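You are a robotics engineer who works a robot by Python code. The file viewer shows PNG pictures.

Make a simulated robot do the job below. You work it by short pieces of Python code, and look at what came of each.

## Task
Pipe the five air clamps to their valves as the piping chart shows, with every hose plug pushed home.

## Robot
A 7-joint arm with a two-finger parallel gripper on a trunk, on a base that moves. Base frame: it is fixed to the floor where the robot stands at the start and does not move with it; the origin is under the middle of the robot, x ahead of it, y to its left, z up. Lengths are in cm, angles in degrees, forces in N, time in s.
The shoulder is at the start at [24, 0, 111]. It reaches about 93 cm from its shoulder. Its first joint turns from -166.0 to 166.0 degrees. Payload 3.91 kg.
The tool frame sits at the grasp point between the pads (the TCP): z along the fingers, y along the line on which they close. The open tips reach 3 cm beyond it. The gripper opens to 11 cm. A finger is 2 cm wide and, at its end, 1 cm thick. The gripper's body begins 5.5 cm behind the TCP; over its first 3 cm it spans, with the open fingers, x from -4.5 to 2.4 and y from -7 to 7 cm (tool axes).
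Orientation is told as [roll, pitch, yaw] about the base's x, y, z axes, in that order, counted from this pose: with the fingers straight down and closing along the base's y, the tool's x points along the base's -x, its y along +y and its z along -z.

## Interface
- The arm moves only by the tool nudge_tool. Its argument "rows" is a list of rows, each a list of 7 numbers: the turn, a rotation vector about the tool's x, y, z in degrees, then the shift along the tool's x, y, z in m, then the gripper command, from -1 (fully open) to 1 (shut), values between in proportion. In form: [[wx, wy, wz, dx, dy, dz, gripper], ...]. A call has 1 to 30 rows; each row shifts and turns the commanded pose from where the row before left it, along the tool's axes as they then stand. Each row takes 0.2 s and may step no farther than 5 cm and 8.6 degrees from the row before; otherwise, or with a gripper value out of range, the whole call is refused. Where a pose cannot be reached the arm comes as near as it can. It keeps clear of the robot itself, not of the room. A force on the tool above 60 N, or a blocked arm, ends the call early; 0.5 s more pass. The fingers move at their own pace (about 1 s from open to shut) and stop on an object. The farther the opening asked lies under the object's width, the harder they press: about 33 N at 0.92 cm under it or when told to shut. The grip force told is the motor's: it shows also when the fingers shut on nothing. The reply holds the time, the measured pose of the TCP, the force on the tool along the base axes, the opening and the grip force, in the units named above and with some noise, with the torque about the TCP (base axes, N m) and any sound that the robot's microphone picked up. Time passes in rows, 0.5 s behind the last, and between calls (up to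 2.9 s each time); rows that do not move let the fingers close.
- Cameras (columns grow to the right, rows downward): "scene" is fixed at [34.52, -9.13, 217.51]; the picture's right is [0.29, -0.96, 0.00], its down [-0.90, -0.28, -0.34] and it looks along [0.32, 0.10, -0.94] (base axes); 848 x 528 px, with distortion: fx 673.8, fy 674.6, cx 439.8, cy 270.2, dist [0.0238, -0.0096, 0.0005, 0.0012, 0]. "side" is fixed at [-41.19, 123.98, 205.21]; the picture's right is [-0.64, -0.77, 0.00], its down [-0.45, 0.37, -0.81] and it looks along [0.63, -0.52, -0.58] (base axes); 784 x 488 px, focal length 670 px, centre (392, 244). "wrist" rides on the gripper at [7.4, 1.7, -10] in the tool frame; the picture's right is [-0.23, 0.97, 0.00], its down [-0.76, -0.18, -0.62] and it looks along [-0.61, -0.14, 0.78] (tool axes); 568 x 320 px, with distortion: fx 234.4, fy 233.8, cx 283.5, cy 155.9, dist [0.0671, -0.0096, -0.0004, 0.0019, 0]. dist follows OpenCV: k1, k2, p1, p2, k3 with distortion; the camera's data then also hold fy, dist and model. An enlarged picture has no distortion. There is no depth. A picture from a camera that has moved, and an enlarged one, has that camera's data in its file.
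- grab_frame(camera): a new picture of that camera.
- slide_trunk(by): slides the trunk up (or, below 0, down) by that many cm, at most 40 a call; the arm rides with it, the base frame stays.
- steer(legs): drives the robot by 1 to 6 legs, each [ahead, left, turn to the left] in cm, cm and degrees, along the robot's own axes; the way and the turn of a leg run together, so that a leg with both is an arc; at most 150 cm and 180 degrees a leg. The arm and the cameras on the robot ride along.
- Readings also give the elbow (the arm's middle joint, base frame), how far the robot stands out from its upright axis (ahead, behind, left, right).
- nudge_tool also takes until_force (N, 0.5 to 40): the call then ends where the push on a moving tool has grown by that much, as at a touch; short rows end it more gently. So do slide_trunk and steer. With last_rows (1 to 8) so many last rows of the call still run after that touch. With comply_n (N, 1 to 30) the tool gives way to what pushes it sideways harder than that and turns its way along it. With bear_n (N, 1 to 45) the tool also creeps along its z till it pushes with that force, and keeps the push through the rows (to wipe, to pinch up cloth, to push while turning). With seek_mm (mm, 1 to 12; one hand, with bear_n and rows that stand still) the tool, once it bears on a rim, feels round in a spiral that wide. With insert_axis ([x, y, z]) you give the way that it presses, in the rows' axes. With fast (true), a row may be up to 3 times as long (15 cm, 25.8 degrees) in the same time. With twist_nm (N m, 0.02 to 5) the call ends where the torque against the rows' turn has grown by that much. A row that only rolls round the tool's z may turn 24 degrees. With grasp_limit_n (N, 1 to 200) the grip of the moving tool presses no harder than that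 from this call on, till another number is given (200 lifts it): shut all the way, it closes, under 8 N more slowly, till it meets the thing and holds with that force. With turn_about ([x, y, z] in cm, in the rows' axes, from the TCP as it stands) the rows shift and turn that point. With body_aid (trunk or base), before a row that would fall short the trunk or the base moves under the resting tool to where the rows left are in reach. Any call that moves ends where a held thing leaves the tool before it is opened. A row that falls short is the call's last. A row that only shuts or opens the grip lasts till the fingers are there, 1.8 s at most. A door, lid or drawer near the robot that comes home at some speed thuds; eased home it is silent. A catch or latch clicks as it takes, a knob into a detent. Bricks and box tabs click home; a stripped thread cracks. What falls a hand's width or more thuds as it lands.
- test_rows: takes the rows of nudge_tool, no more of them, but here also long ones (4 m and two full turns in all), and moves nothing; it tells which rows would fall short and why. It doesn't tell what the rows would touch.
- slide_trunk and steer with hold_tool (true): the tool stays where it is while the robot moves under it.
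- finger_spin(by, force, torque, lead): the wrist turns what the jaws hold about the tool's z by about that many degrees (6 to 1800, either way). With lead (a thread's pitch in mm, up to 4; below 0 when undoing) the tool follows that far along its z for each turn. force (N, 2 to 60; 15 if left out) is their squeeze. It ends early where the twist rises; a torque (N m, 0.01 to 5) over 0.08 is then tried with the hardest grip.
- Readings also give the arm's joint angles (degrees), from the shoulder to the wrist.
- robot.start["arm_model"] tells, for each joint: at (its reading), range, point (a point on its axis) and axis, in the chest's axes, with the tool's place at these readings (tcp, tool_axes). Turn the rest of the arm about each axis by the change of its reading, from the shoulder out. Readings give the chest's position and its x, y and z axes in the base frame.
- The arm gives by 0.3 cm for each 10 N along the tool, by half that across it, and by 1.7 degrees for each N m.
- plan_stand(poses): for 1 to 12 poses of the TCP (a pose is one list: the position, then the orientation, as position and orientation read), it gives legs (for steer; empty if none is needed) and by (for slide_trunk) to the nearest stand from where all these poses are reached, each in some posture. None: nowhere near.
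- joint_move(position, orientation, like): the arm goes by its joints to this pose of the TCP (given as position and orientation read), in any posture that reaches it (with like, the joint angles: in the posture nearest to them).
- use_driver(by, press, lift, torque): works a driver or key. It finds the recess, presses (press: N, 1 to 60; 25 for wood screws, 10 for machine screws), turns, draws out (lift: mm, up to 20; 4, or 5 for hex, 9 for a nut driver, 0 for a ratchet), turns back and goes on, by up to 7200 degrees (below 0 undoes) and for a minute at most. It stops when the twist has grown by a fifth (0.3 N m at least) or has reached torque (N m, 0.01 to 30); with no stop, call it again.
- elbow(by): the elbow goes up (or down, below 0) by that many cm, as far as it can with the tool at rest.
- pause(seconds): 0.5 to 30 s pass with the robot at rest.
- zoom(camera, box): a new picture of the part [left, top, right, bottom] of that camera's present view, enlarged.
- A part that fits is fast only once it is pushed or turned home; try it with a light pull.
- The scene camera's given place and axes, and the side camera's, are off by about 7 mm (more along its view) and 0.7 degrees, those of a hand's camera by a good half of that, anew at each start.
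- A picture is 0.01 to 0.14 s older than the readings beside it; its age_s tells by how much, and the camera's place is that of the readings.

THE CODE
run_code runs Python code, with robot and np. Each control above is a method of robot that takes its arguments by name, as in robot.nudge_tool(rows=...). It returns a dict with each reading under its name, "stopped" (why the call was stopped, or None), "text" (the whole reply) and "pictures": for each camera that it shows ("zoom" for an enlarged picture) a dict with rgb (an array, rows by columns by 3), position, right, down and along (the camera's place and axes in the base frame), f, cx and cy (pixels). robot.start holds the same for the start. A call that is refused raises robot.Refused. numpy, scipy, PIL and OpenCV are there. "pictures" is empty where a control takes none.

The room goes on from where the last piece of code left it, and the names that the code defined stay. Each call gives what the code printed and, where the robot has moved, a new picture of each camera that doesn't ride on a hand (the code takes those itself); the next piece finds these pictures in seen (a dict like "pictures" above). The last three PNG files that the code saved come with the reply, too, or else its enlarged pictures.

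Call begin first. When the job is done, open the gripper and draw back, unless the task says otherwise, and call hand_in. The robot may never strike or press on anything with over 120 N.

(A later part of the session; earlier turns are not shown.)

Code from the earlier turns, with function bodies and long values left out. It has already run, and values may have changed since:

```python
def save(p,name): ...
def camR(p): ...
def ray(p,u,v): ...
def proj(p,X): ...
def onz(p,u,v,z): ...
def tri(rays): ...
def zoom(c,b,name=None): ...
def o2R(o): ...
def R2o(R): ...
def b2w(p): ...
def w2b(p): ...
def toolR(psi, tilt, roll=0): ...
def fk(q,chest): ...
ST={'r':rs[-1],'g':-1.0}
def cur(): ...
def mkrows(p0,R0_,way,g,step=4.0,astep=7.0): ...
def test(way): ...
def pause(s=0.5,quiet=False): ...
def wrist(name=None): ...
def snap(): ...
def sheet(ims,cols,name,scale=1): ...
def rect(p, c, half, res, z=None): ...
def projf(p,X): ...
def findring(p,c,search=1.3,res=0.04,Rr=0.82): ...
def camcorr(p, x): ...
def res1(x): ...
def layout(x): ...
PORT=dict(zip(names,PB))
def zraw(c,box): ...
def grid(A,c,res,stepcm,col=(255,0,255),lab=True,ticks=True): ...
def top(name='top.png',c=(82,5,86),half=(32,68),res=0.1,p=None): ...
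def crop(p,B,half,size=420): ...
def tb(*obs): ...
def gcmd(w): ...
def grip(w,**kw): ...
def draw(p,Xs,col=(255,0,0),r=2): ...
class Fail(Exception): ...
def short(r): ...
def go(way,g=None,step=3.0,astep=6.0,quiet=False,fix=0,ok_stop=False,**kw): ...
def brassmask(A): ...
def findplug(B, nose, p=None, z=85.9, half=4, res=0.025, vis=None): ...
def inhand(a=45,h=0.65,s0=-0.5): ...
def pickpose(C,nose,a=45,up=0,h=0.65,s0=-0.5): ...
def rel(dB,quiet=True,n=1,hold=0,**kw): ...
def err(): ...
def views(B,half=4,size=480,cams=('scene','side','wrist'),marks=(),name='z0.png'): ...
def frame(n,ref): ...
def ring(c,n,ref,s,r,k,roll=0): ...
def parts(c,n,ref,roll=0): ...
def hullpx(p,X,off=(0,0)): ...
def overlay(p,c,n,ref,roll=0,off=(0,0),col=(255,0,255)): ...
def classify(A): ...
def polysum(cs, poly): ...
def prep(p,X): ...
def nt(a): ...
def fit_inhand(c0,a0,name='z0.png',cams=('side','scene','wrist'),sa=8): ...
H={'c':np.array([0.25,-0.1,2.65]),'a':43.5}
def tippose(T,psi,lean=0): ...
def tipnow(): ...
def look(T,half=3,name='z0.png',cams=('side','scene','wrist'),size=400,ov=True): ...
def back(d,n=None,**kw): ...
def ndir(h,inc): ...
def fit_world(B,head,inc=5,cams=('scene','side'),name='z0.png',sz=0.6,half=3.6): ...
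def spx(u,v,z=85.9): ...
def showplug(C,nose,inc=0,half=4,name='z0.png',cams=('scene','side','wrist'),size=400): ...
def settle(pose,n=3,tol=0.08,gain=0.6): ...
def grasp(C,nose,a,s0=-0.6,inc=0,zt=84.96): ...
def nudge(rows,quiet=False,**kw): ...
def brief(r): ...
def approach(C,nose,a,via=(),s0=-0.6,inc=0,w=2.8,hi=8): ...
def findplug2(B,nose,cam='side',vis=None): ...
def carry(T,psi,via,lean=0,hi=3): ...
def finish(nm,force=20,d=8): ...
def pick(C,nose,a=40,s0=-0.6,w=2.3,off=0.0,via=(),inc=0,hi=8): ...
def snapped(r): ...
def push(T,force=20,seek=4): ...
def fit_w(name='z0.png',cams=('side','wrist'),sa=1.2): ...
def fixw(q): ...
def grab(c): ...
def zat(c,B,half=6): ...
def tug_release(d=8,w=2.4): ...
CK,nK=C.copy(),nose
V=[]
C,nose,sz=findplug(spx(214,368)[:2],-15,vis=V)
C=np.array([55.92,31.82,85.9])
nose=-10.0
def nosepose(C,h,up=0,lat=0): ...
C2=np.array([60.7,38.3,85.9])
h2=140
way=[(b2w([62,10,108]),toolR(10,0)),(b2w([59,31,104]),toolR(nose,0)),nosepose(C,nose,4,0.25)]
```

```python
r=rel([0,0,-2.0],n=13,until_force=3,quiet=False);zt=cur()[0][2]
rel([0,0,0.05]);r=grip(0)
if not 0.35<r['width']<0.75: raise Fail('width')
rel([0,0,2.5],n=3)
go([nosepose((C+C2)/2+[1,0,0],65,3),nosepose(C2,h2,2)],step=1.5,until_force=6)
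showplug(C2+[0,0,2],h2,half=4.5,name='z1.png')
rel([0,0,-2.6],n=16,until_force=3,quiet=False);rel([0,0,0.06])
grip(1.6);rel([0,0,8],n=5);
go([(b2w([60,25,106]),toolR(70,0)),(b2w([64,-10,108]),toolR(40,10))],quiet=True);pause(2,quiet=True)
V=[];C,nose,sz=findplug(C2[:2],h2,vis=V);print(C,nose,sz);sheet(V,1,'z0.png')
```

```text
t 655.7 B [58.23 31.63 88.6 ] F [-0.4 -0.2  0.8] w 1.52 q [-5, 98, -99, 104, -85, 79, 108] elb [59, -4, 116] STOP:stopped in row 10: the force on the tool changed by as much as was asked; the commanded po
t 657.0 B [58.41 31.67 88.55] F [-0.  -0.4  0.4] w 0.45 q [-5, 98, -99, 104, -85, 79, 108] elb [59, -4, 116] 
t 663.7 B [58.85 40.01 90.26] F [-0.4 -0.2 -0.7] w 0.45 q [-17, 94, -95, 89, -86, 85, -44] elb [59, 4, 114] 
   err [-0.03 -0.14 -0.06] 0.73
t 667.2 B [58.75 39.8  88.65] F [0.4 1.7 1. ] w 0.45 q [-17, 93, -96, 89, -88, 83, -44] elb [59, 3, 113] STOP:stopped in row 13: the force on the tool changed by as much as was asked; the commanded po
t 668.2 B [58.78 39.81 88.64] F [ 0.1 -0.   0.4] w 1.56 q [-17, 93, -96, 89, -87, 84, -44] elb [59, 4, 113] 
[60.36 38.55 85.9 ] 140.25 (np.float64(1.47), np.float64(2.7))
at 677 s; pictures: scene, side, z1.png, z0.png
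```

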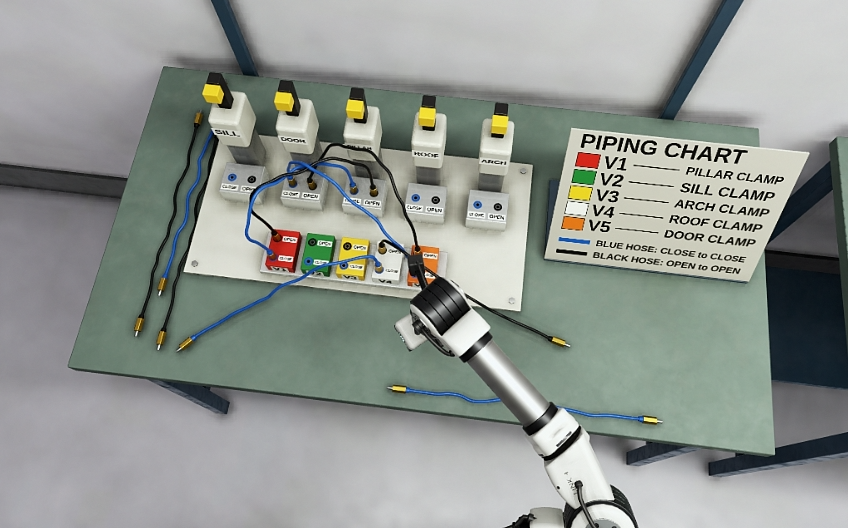

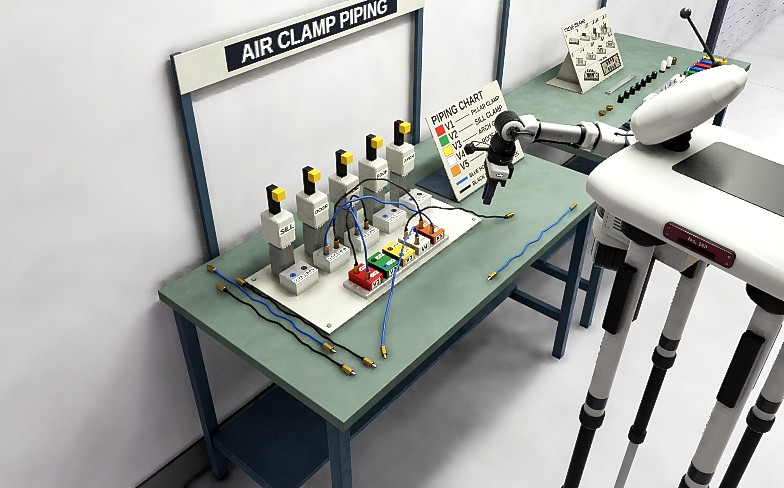

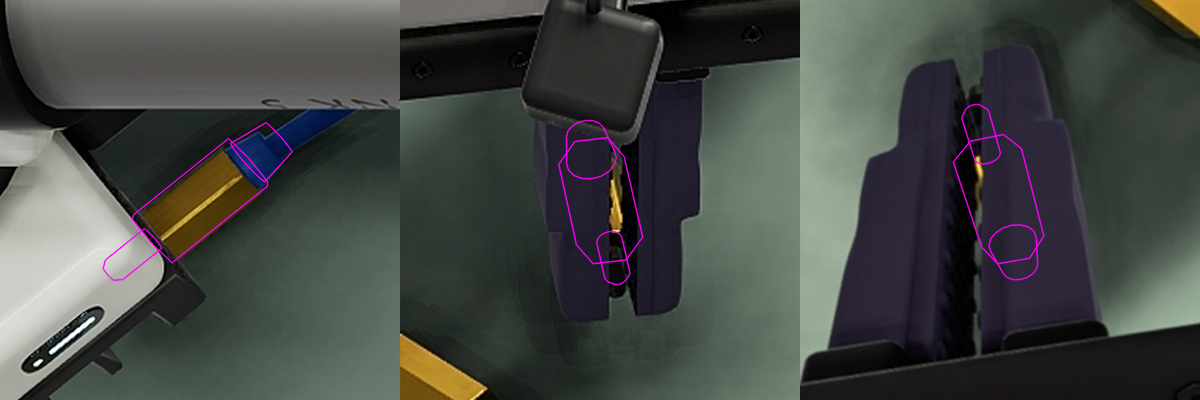

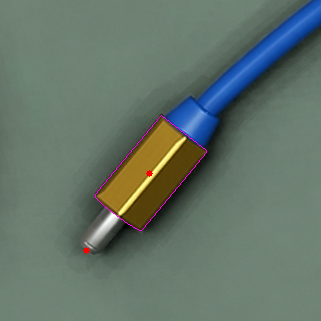

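```python
pick(C,nose,40,w=2.4,via=[(b2w([62,10,108]),toolR(0,0)),(b2w([60,34,104]),toolR(-40,-20))])
go([(b2w([62,34,99]),toolR(-42,0)),tippose([64,28,99],-42,-20)],step=2.5);pause(quiet=True)
H['c'],H['a']=fit_w(cams=('wrist',))
T=PORT['ROOF_C']
way=[tippose([61,15,107],-25,-40),tippose([59,0,112],0,-45),tippose([66,-16,112],45,-30),tippose([80,-18,112],50,-10)]
t=test(way+[tippose([90,-10,110],50),tippose([95.5,-3.5,100],50),tippose(T-[0,0,1.5],50)])['text'];print(t)
if 'every row' in t: go(way,step=2,until_force=6)
```

```text
t 683.1 B [61.82 37.57 89.58] F [ 0.2 -0.1  0.3] w 2.36 q [-4, 84, -93, 82, -57, 71, 108] elb [60, -5, 108] 
   err [-0.1  -0.15 -0.19] 0.36
settle [ 0.11  0.03 -0.06]
corner z 85.08 stopped
t 688.0 B [61.59 37.46 87.97] F [-0.3 -0.3  0. ] w 1.32 q [-3, 82, -93, 82, -60, 70, 107] elb [59, -5, 107] 
nominal in hand {'c': array([ 0.17, -0.1 ,  2.64]), 'a': 40}
t 693.7 B [ 63.23  28.39 103.68] F [-0.1 -0.1 -0.7] w 1.32 q [-11, 117, -98, 99, -84, 102, 137] elb [56, 0, 127] 
   err [ 0.27 -0.03 -0.13] 0.28
inhand c [ 0.4  -0.03  2.71] a 39.6 d(m,y,n) [ 0.2   0.04 -0.13] roll -2 J -0.78
every row is in reach
t 720.1 B [ 79.18 -19.2  116.07] F [-0.2 -0.6 -0.1] w 1.32 q [56, 88, -56, 86, -74, 88, -26] elb [41, -36, 112] 
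   err [-0.19 -0.08  0.19] 0.3
at 720 s; pictures: scene, side, z0.png
```

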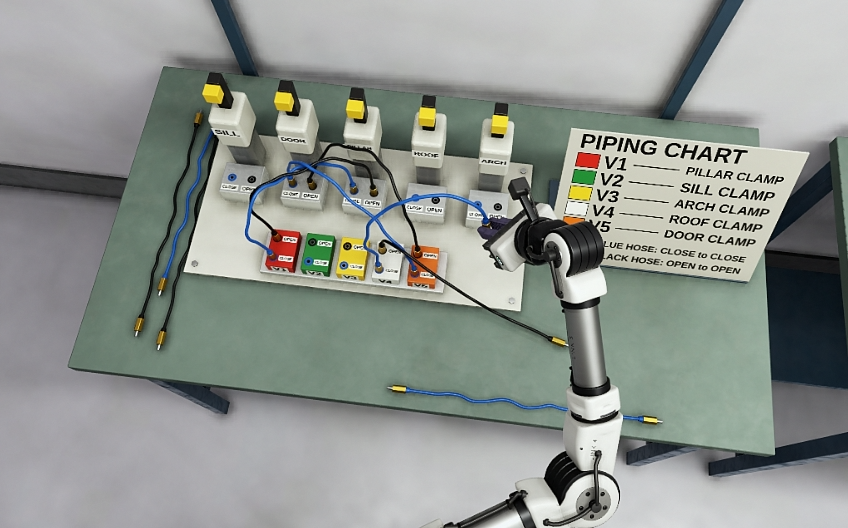

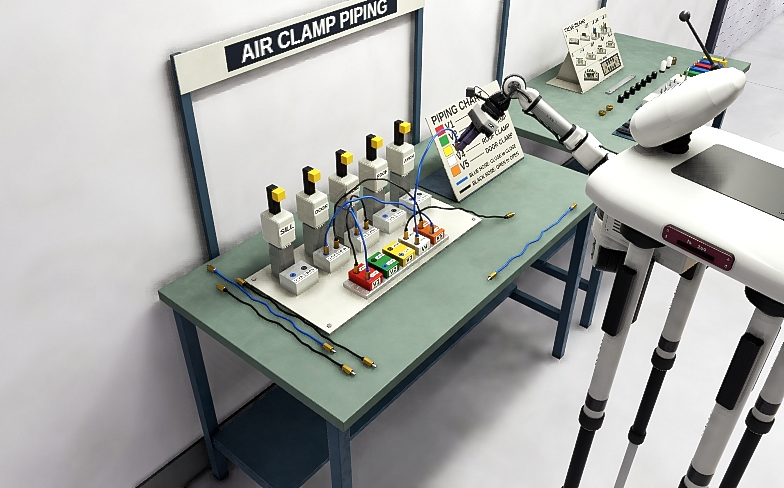

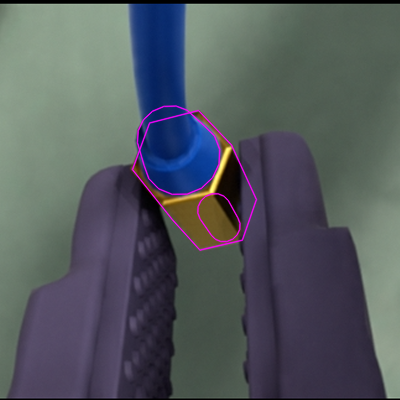

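```python
pause(quiet=True)
c,a=fit_inhand(H['c'],H['a'],cams=('side','wrist'),name='z1.png',sa=3)
if np.linalg.norm(c-H['c'])<0.35: H['c'],H['a']=c*[1,0,1]+[0,-0.05,0],a
go([tippose([90,-10,109],50),tippose([95,-4,100],50)],step=2,until_force=6,quiet=True)
carry(T,50,[]);pause(quiet=True)
look(T)
```

```text
inhand c [ 0.43 -0.05  2.67] a 39.8 roll 0 offs [-0.17 -0.08] J -2.46
t 733.2 B [94.23 -4.77 95.17] F [ 0.5 -0.7  0.2] w 1.32 q [36, 72, -69, 74, -89, 60, -32] elb [50, -27, 101] 
   err [0.06 0.13 0.03] 0.29
settle [ 0.07  0.09 -0.09]
at 735 s; pictures: scene, side, z1.png, z0.png
```

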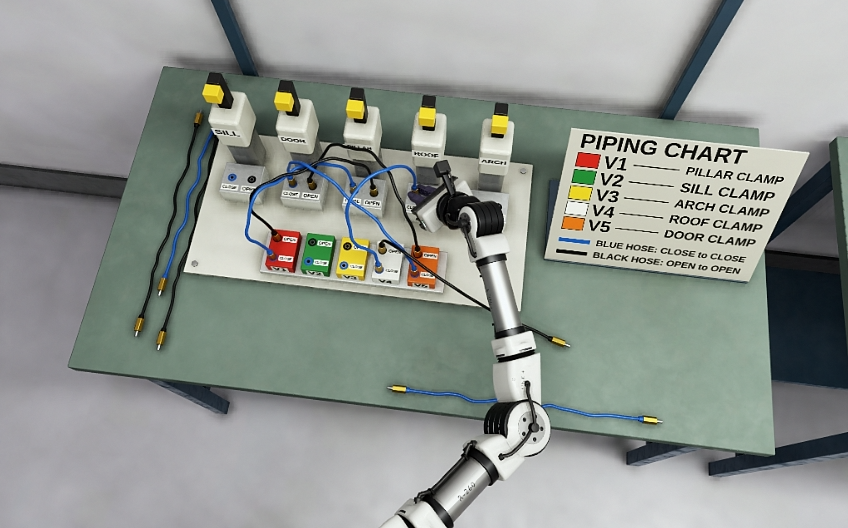

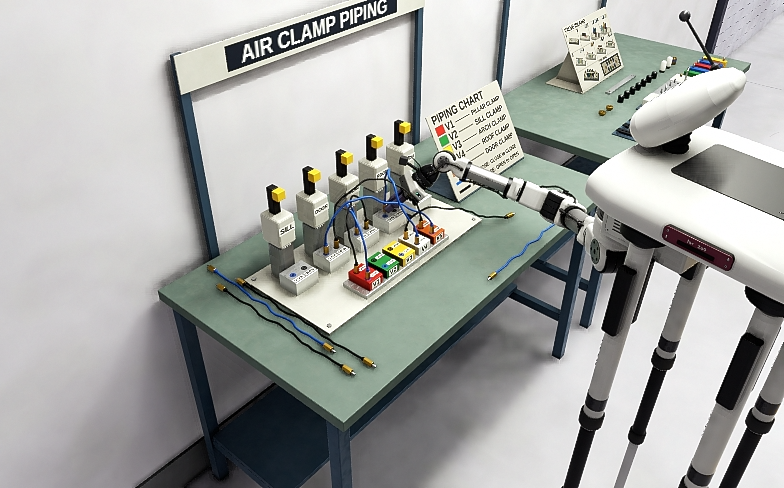

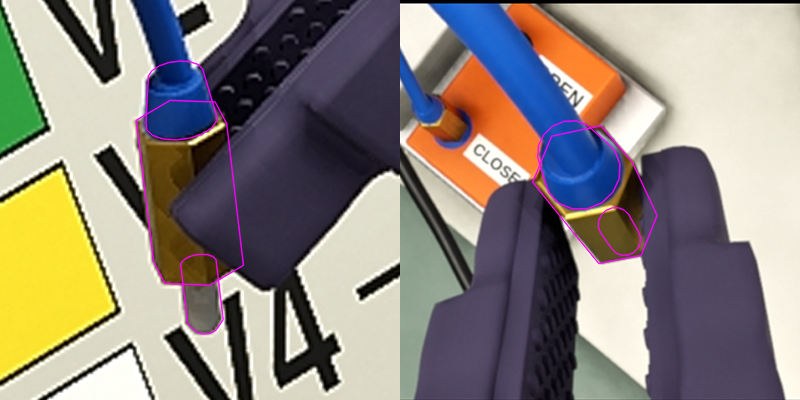

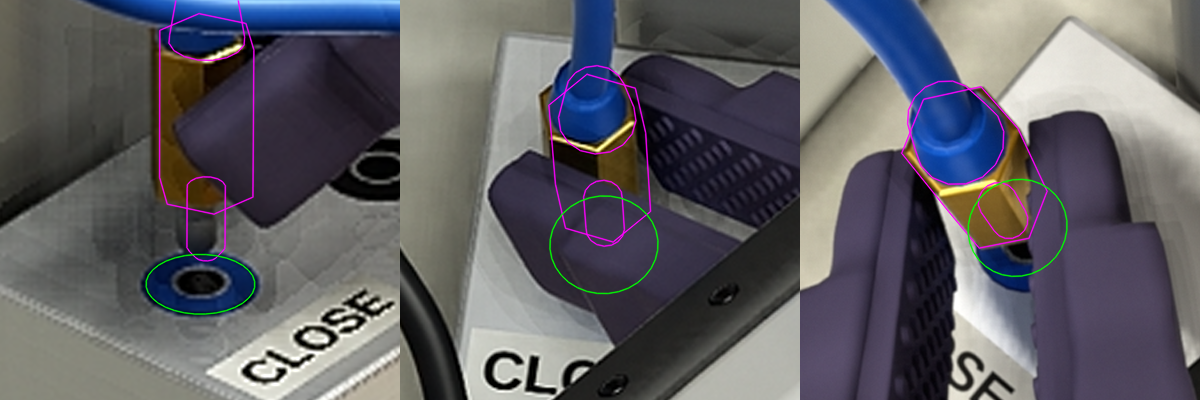

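```python
finish('ROOF_C')
go((b2w([78,-20,108]),toolR(50,35)),until_force=6,quiet=True)
go([(b2w([64,-10,110]),toolR(50,10)),(b2w([62,12,110]),toolR(50,0))])
V=[];C,nose,sz=findplug(CK[:2],nK,vis=V);print(C,nose,sz)
views(np.array([86,0,98.]),20,size=560,cams=('scene','side'),name='z1.png');
```

```text
touch: tip-port [-0.07 -0.13 -0.99] F [0.4 0.5 1.4]
['heard: snap']
after: tip-port [ 0.03  0.01 -1.3 ] ori [0.2, 51.1, -119.8] F [-2.8 -0.3  4.5]
tug Fz -9.9 dz 0.03
t 752.0 B [90.24 -9.44 98.75] F [-0.5 -0.  -0.4] w 2.38 q [44, 73, -68, 82, -86, 64, -31] elb [47, -30, 102] 
t 763.1 B [ 61.99  12.08 109.78] F [-0.3 -0.2  0.3] w 2.38 q [28, 112, -74, 112, -64, 96, 28] elb [52, -22, 125] 
   err [ 0.01 -0.08  0.22] 0.33
[ 70.19 -35.08  85.9 ] -104.5 (np.float64(1.49), np.float64(2.68))
at 763 s; pictures: scene, side, z0.png, z1.png
```

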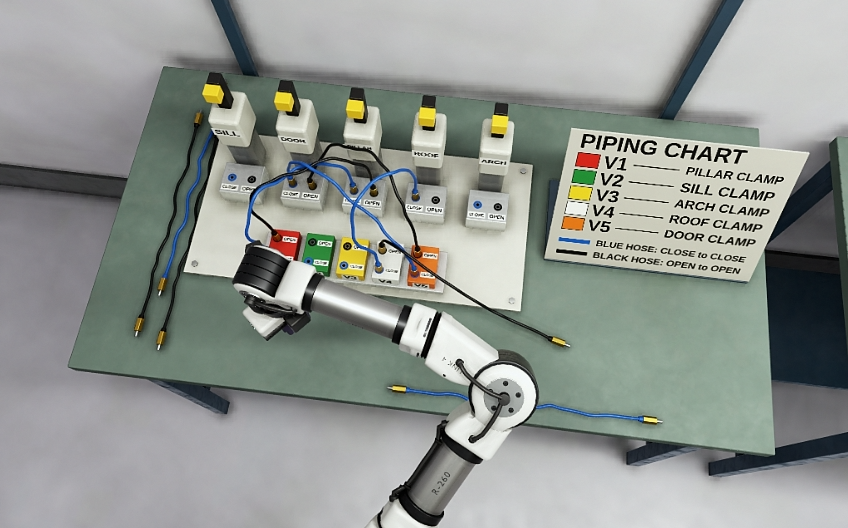

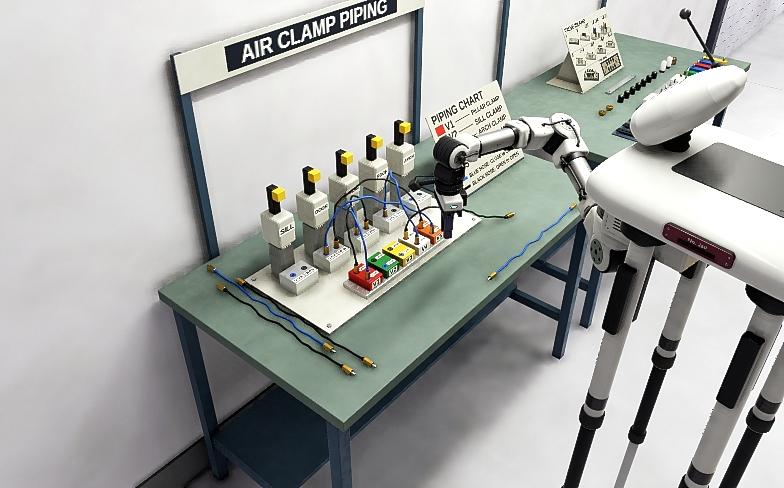

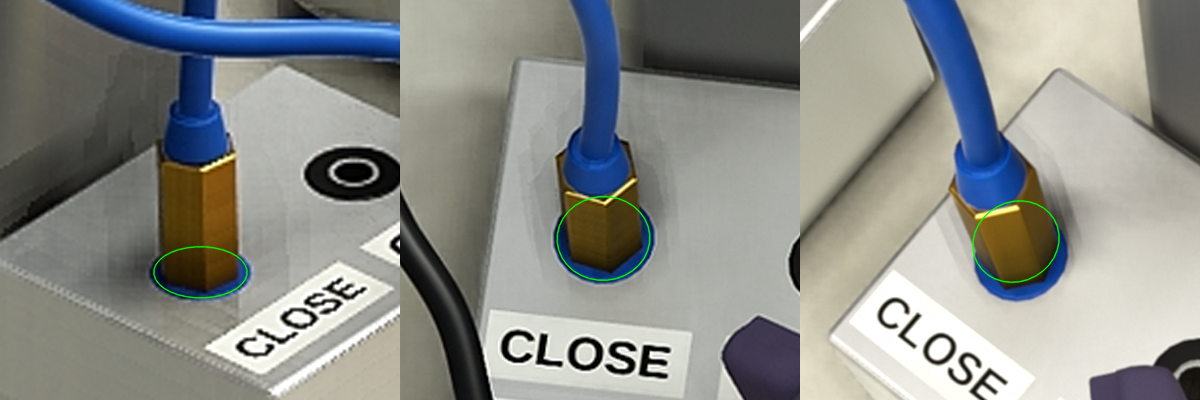

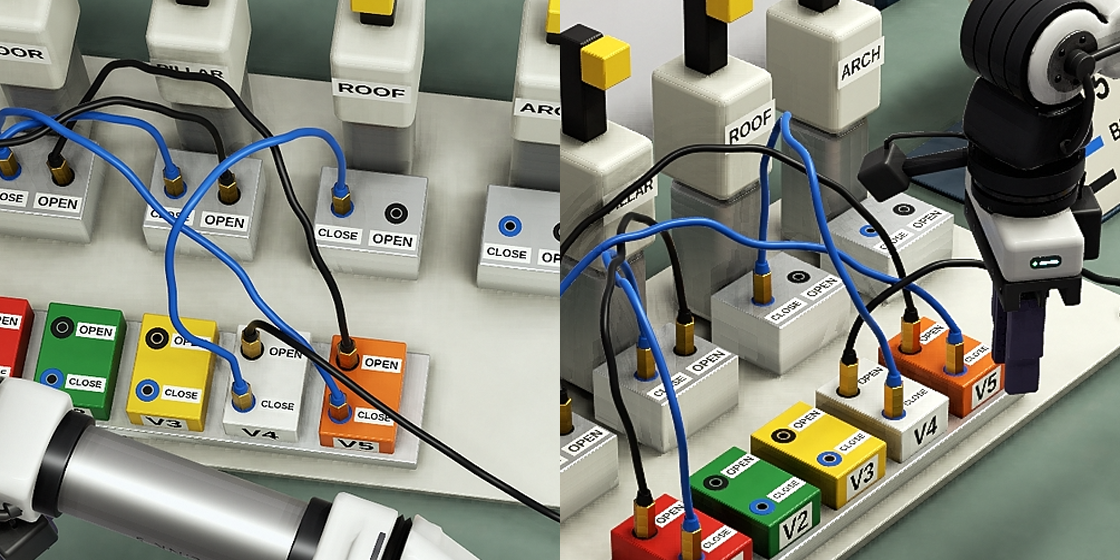

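```python
pick(C,nose,40,s0=-0.7,w=2.6,via=[(b2w([64,-15,110]),toolR(70,-10)),(b2w([68,-33,104]),toolR(75,-25))])
go([(b2w([71,-32,100]),toolR(72,0)),tippose([72,-25,99],65,-10)],step=2.5);pause(quiet=True)
c,a=fit_inhand(H['c'],H['a'],cams=('side','wrist'),name='z1.png',sa=3)
if np.linalg.norm(c-H['c'])<0.45: H['c'],H['a']=c*[1,0,1]+[0,-0.05,0],a
T=PORT['ROOF_O']
go([tippose([80,-20,108],55,-10),tippose([90,-14,108],50),tippose([95,-8,100],50)],step=2,until_force=6,quiet=True)
carry(T,50,[]);pause(quiet=True)
look(T)
```

```text
t 769.5 B [ 70.6  -33.2   89.33] F [ 0.4  0.2 -0.3] w 2.59 q [53, 102, -111, 97, -107, 98, -42] elb [43, -34, 118] 
   err [ 0.05 -0.08  0.06] 0.23
settle [ 0.05 -0.08  0.06]
corner z 84.94 stopped
t 773.4 B [ 70.54 -33.08  87.88] F [-0.3 -0.1 -0.2] w 1.32 q [52, 101, -112, 96, -108, 97, -42] elb [43, -34, 117] 
nominal in hand {'c': array([-0.19, -0.1 ,  2.82]), 'a': 40}
t 779.4 B [ 71.58 -26.12 103.53] F [-0.3  0.4 -0.4] w 1.32 q [73, 85, -74, 92, -61, 83, -54] elb [31, -40, 109] 
   err [-0.04 -0.03  0.21] 0.41
inhand c [-0.05 -0.    2.86] a 40.4 roll -1 offs [-0.15 -0.1 ] J -1.12
t 796.8 B [94.22 -8.71 95.89] F [ 0.4 -0.7 -0.3] w 1.32 q [40, 81, -81, 70, -72, 54, -39] elb [49, -29, 107] 
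   err [ 0.21  0.01 -0.17] 0.25
settle [-0.06  0.09  0.02]
at 799 s; pictures: scene, side, z1.png, z0.png
```

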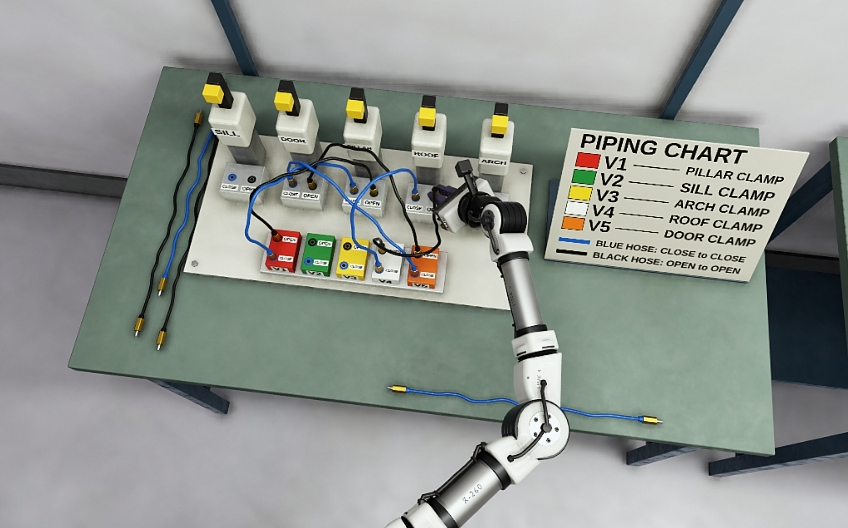

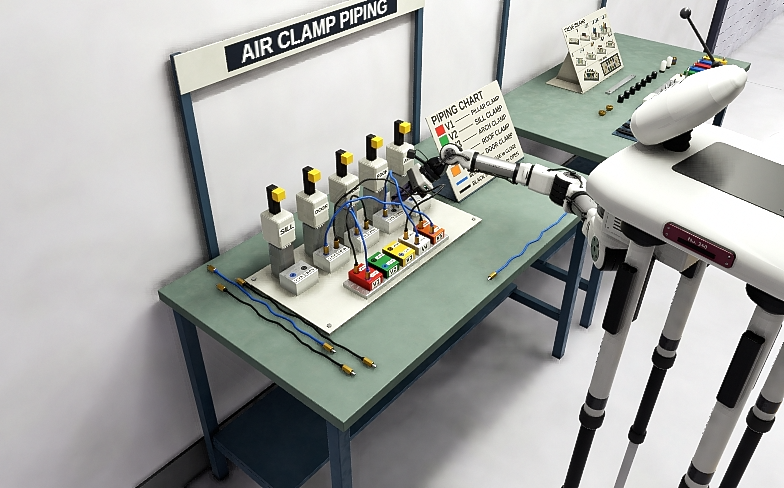

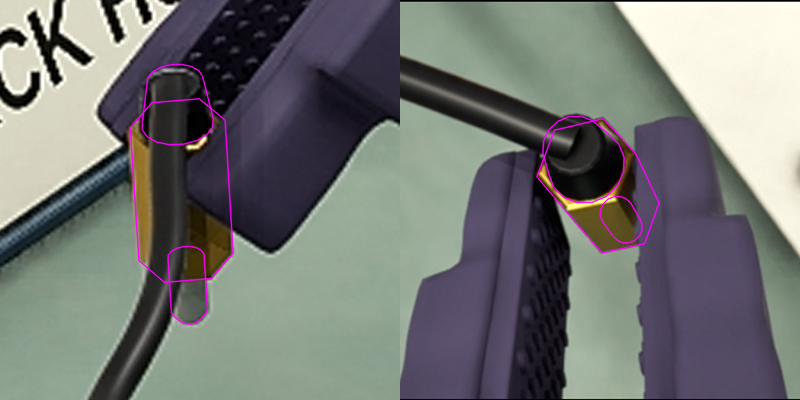

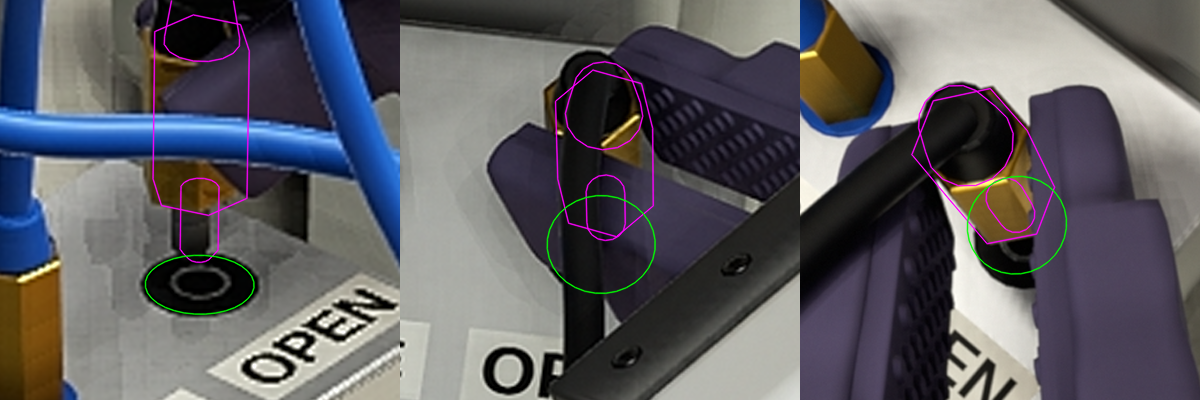

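```python
finish('ROOF_O')
go((b2w([80,-22,110]),toolR(50,35)),until_force=6,quiet=True)
go([(b2w([62,-14,112]),toolR(50,10)),(b2w([60,14,112]),toolR(20,0))])
views(np.array([86,0,98.]),20,size=560,cams=('scene','side'),name='z1.png');
```

```text
touch: tip-port [-0.01 -0.01 -0.82] F [-1.  -0.7  1.9]
['heard: snap']
after: tip-port [ 0.02 -0.19 -1.31] ori [0.0, 50.9, -119.8] F [-2.2 -1.   5.2]
tug Fz -9.9 dz 0.09
t 815.7 B [ 90.56 -13.46  99.35] F [-0.1  0.9  0.2] w 2.36 q [48, 83, -79, 77, -70, 58, -39] elb [45, -33, 108] 
t 826.9 B [ 60.06  14.22 112.26] F [-0.3 -0.7 -0.3] w 2.36 q [26, 114, -72, 112, -61, 97, 62] elb [52, -21, 127] 
   err [-0.06 -0.22 -0.26] 0.41
at 827 s; pictures: scene, side, z0.png, z1.png
```

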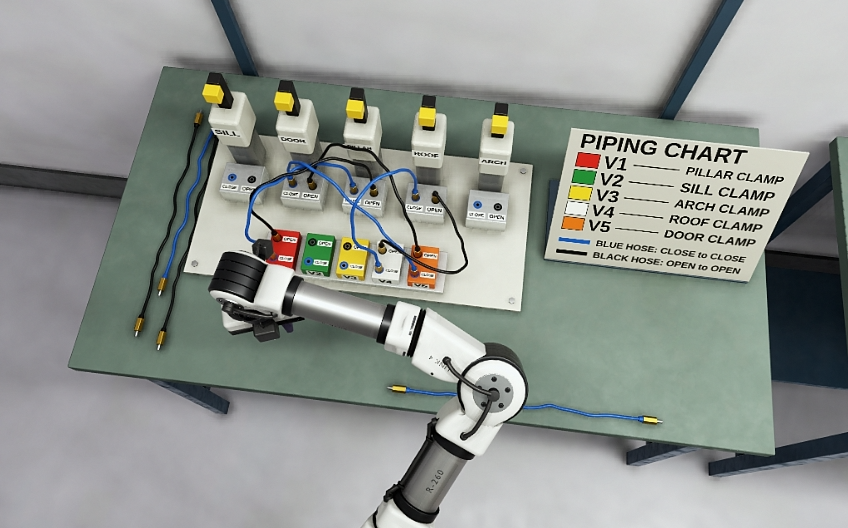

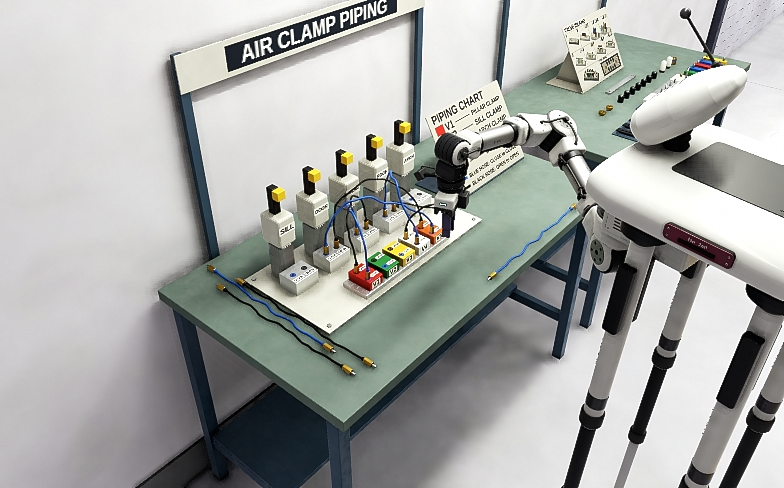

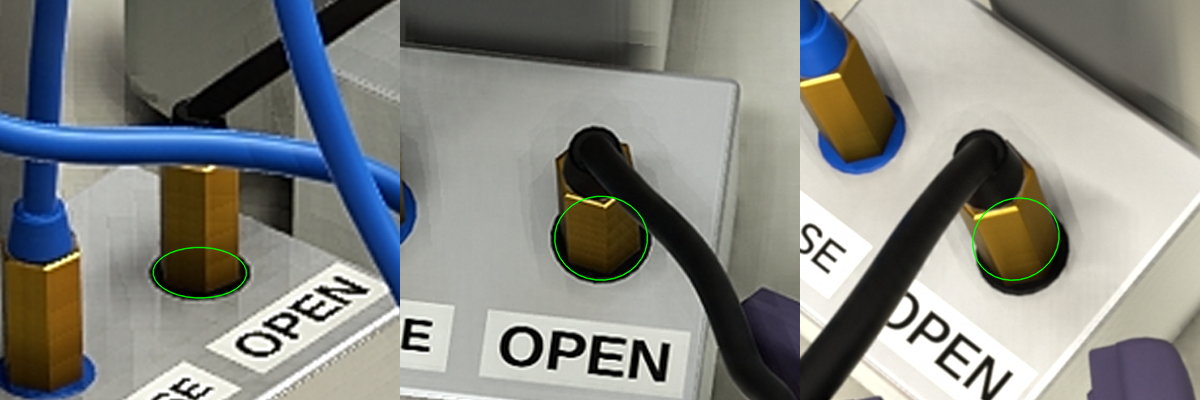

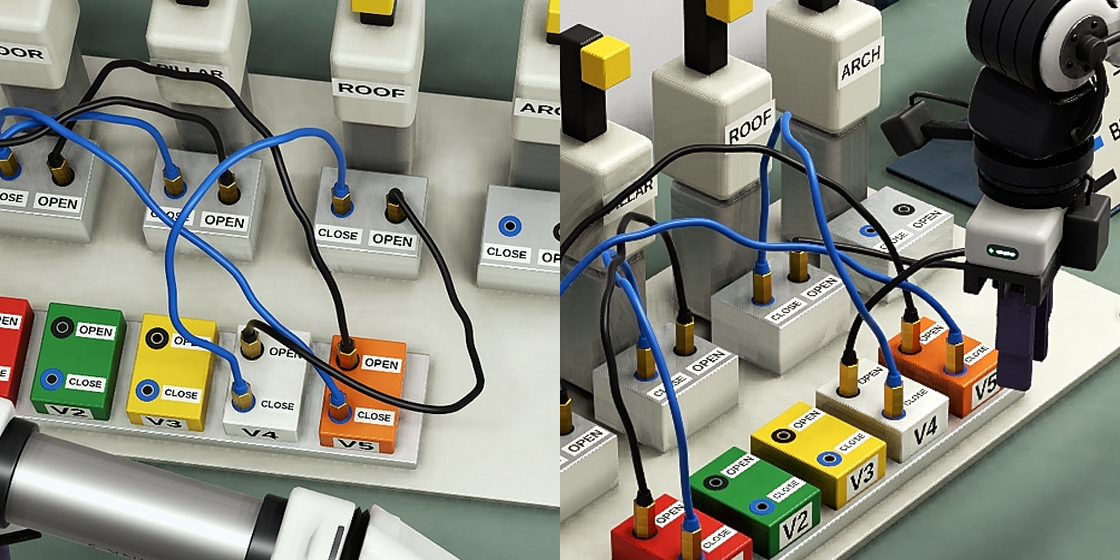

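```python
V=[];C,nose,sz=findplug([61,43.8],180,vis=V);print(C,nose,sz)
via=[(b2w([59,36,106]),toolR(0,-15))]
drag=[(b2w([56,44,106]),toolR(0,-30)),(b2w([53,44,122]),toolR(0,-5))]
print(test(via+[pickpose(C,nose,40)]+drag+[(b2w([52,30,122]),toolR(30,0)),(b2w([62,8,110]),toolR(65,15))])['text'])
pick(C,nose,40,s0=-0.65,w=2.4,via=via)
go(drag,step=2,until_force=5);pause(1,quiet=True)
```

```text
[60.85 43.8  85.9 ] 180.0 (np.float64(1.48), np.float64(2.78))
every row is in reach
t 831.8 B [62.58 44.04 89.51] F [ 0.6 -0.1  0.7] w 2.36 q [-38, 86, -95, 30, -53, 105, 61] elb [54, 16, 108] 
   err [ 0.08 -0.24 -0.12] 0.25
settle [-0.06  0.04  0.02]
corner z 84.92 stopped
t 836.8 B [62.79 43.65 87.97] F [-0.3  0.2  0.2] w 1.36 q [-38, 85, -95, 30, -54, 105, 60] elb [54, 16, 108] 
nominal in hand {'c': array([-0.05, -0.1 ,  2.84]), 'a': 40}
t 852.1 B [ 53.11  44.19 122.01] F [ 0.  -1.  -0.1] w 1.36 q [-32, 122, -87, 61, -58, 107, 90] elb [51, 11, 130] 
   err [-0.11 -0.19 -0.01] 0.1
at 853 s; pictures: scene, side, 877_zoom.png
```

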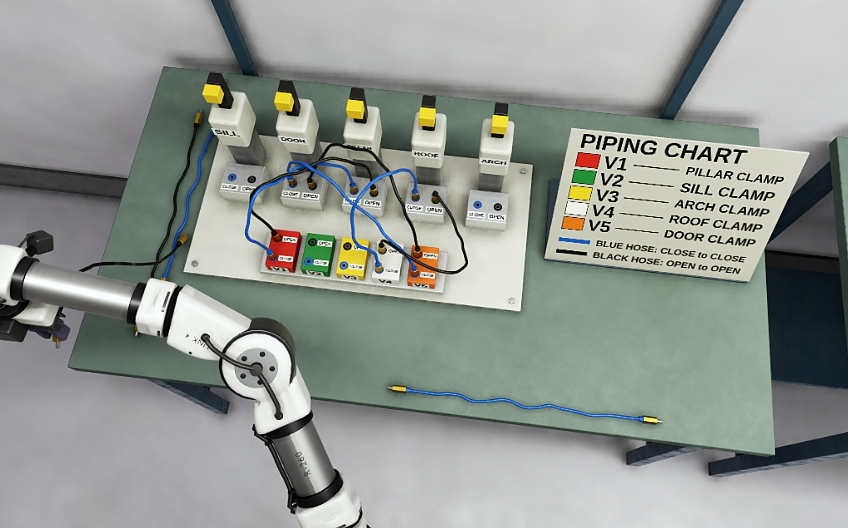

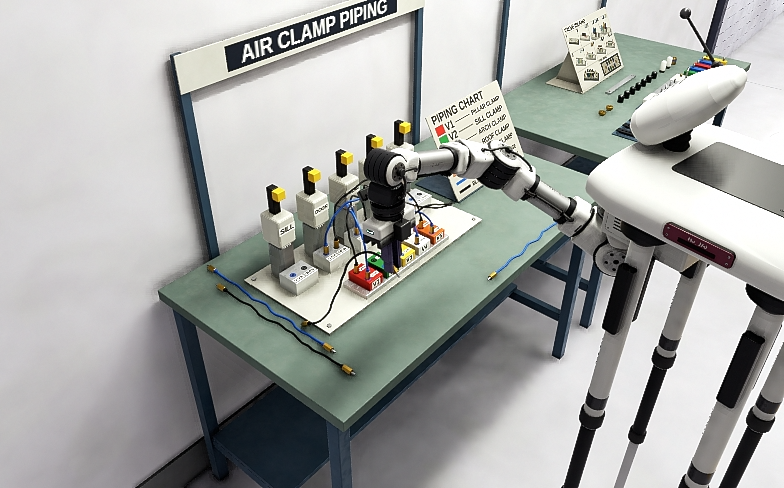

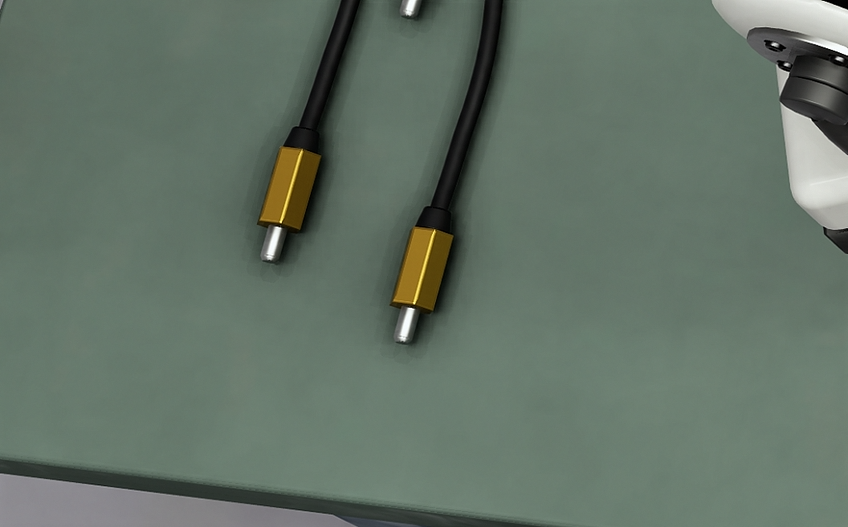

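```python
way=[(b2w([44,42,122]),toolR(5,-5)),(b2w([46,28,119]),toolR(35,-5)),(b2w([54,14,112]),toolR(60,0))]
t=test(way)['text'];print(t)
if 'every row' in t: go(way,step=2,until_force=5);pause(1,quiet=True)
```

```text
every row is in reach
t 870.4 B [ 54.19  13.9  112.  ] F [-0.2 -0.1  0.1] w 1.36 q [24, 106, -64, 121, -62, 103, 34] elb [54, -21, 123] 
   err [-0.19  0.1   0.  ] 0.37
at 871 s; pictures: scene, side
```

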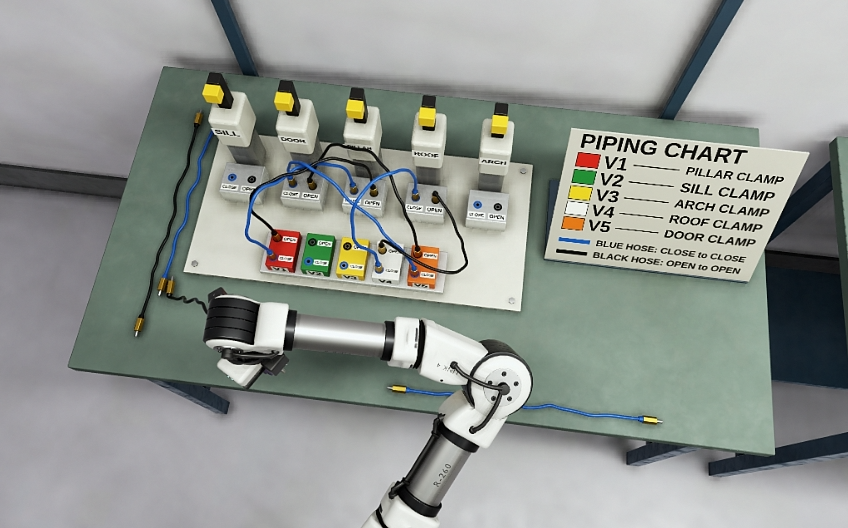

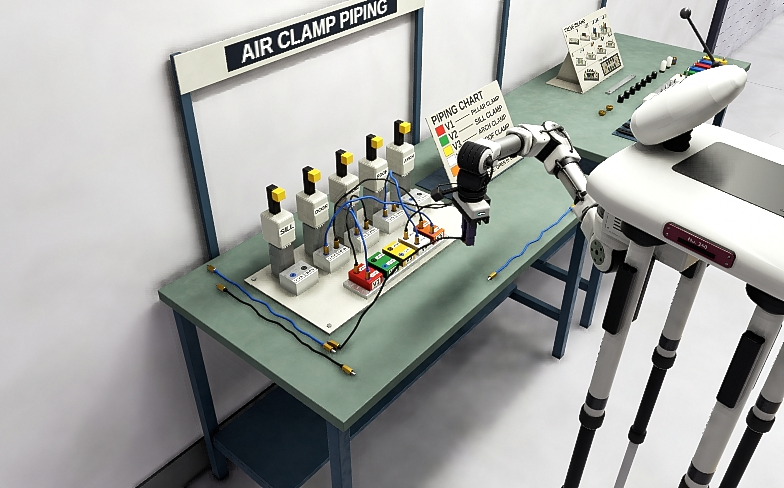

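```python
way=[(b2w([53,3,107]),toolR(70,5)),tippose([62,5,99],70,-10),tippose([69,7,96],55)]
t=test(way)['text'];print(t)
if 'every row' in t: go(way,step=2,until_force=5);pause(1,quiet=True)
c,a=fit_inhand(H['c'],H['a'],cams=('side','wrist'),name='z1.png',sa=3)
```

```text
every row is in reach
t 883.4 B [ 67.91   5.38 100.47] F [ 1.1  1.3 -0.1] w 1.36 q [57, 66, -74, 132, -102, 67, 4] elb [39, -34, 98] 
   err [-0.08 -0.18 -0.1 ] 0.22
inhand c [ 0.07 -0.03  2.83] a 40.1 roll -1 offs [-0.1  -0.13] J -2.77
at 885 s; pictures: scene, side, z1.png
```

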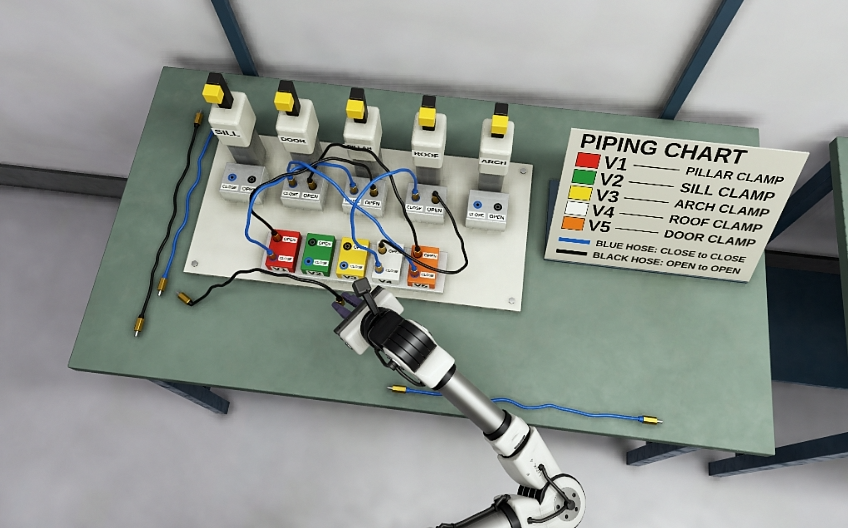

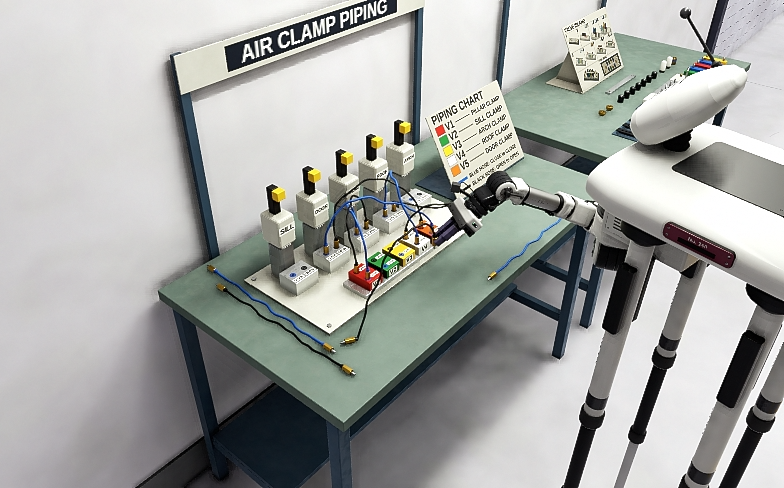

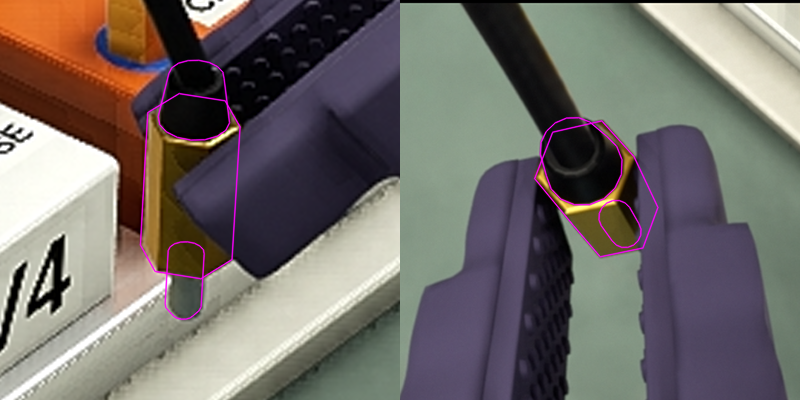

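```python
H['c'],H['a']=c*[1,0,1]+[0,-0.05,0],a
r=robot.elbow(by=10);ST['r']=r;brief(r)
T=PORT['V3_O']
carry(T,0,[tippose([73,9.4,94],10),tippose([78,9.6,93],0)],hi=2);pause(quiet=True)
look(T,half=3.5)
```

```text
t 885.7 B [ 67.88   5.34 100.44] F [-0.1 -0.6 -0.5] w 1.36 q [61, 82, -83, 132, -97, 51, 8] elb [39, -37, 107] 
t 890.0 B [80.97  9.23 95.48] F [ 0.1 -0.8  0.4] w 1.36 q [30, 80, -88, 117, -146, 84, 76] elb [53, -24, 105] 
   err [0.07 0.12 0.11] 0.66
settle [0.09 0.14 0.03]
at 892 s; pictures: scene, side, z0.png
```

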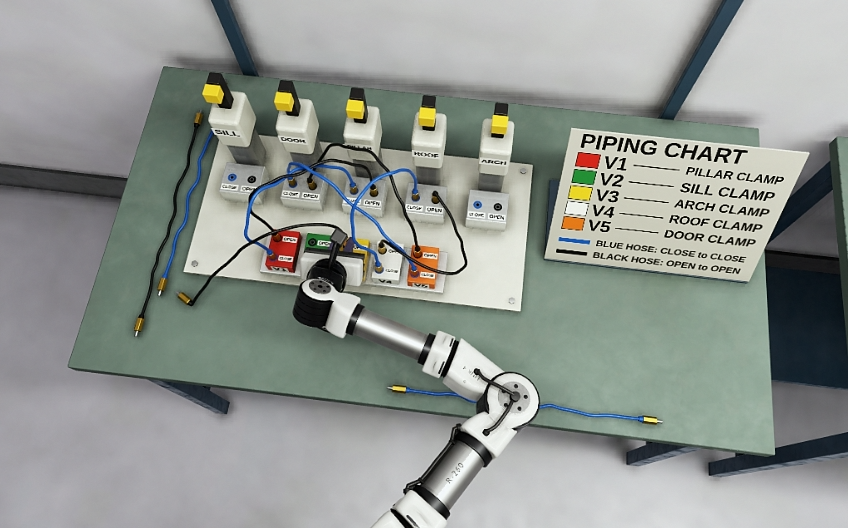

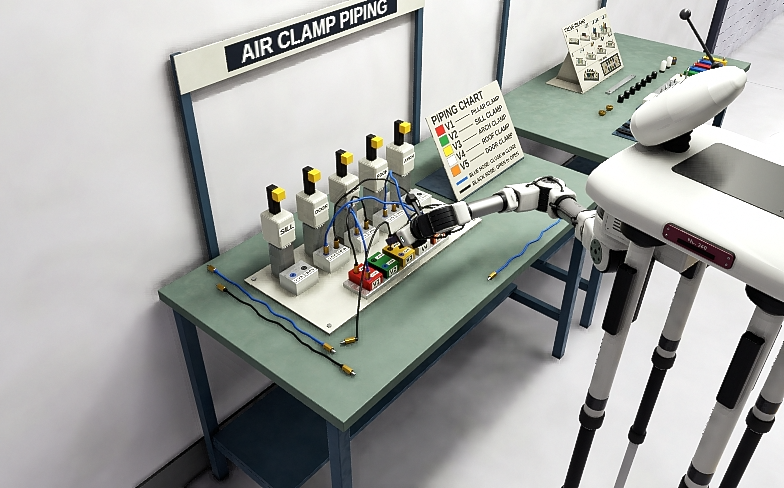

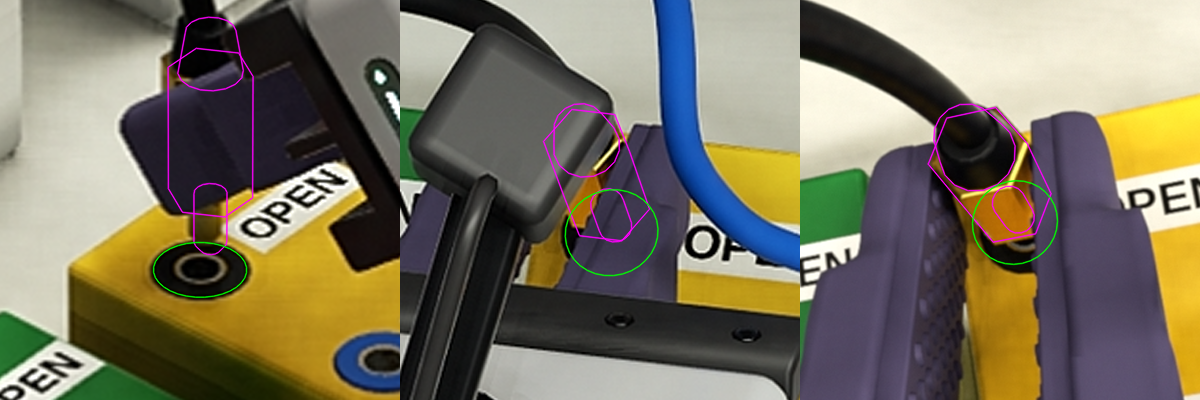

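```python
rel([0.05,0.07,0])
finish('V3_O')
go([(b2w([68,8,104]),toolR(0,35)),(b2w([62,12,108]),toolR(0,0))])
V=[];C,nose,sz=findplug2([57,-5],90,vis=V);print(C,nose,sz)
try: C,nose,sz=findplug([57,-5],90,vis=V);print(C,nose,sz)
except Fail: pass
sheet(V,2,'z1.png')
```

```text
touch: tip-port [-0.08 -0.04 -0.92] F [ 1.2 -2.4  1.4]
['heard: snap']
after: tip-port [ 0.03  0.09 -1.34] ori [0.5, 50.7, -169.9] F [-0.5 -1.4  4.3]
tug Fz -7.0 dz 0.04
t 907.2 B [74.93  9.44 98.95] F [-0.7  0.5  0.6] w 2.35 q [32, 82, -84, 127, -143, 93, 79] elb [53, -25, 106] 
t 909.5 B [ 61.92  12.21 108.09] F [0.2 0.6 0. ] w 2.35 q [27, 104, -72, 114, -69, 100, 81] elb [53, -22, 121] 
   err [ 0.08 -0.21 -0.09] 0.42
[56.87 -5.25 85.9 ] 90.0 (np.float64(1.58), np.float64(3.25))
[56.78 -4.92 85.9 ] 90.0 (np.float64(1.48), np.float64(2.67))
at 910 s; pictures: scene, side, z0.png, z1.png
```

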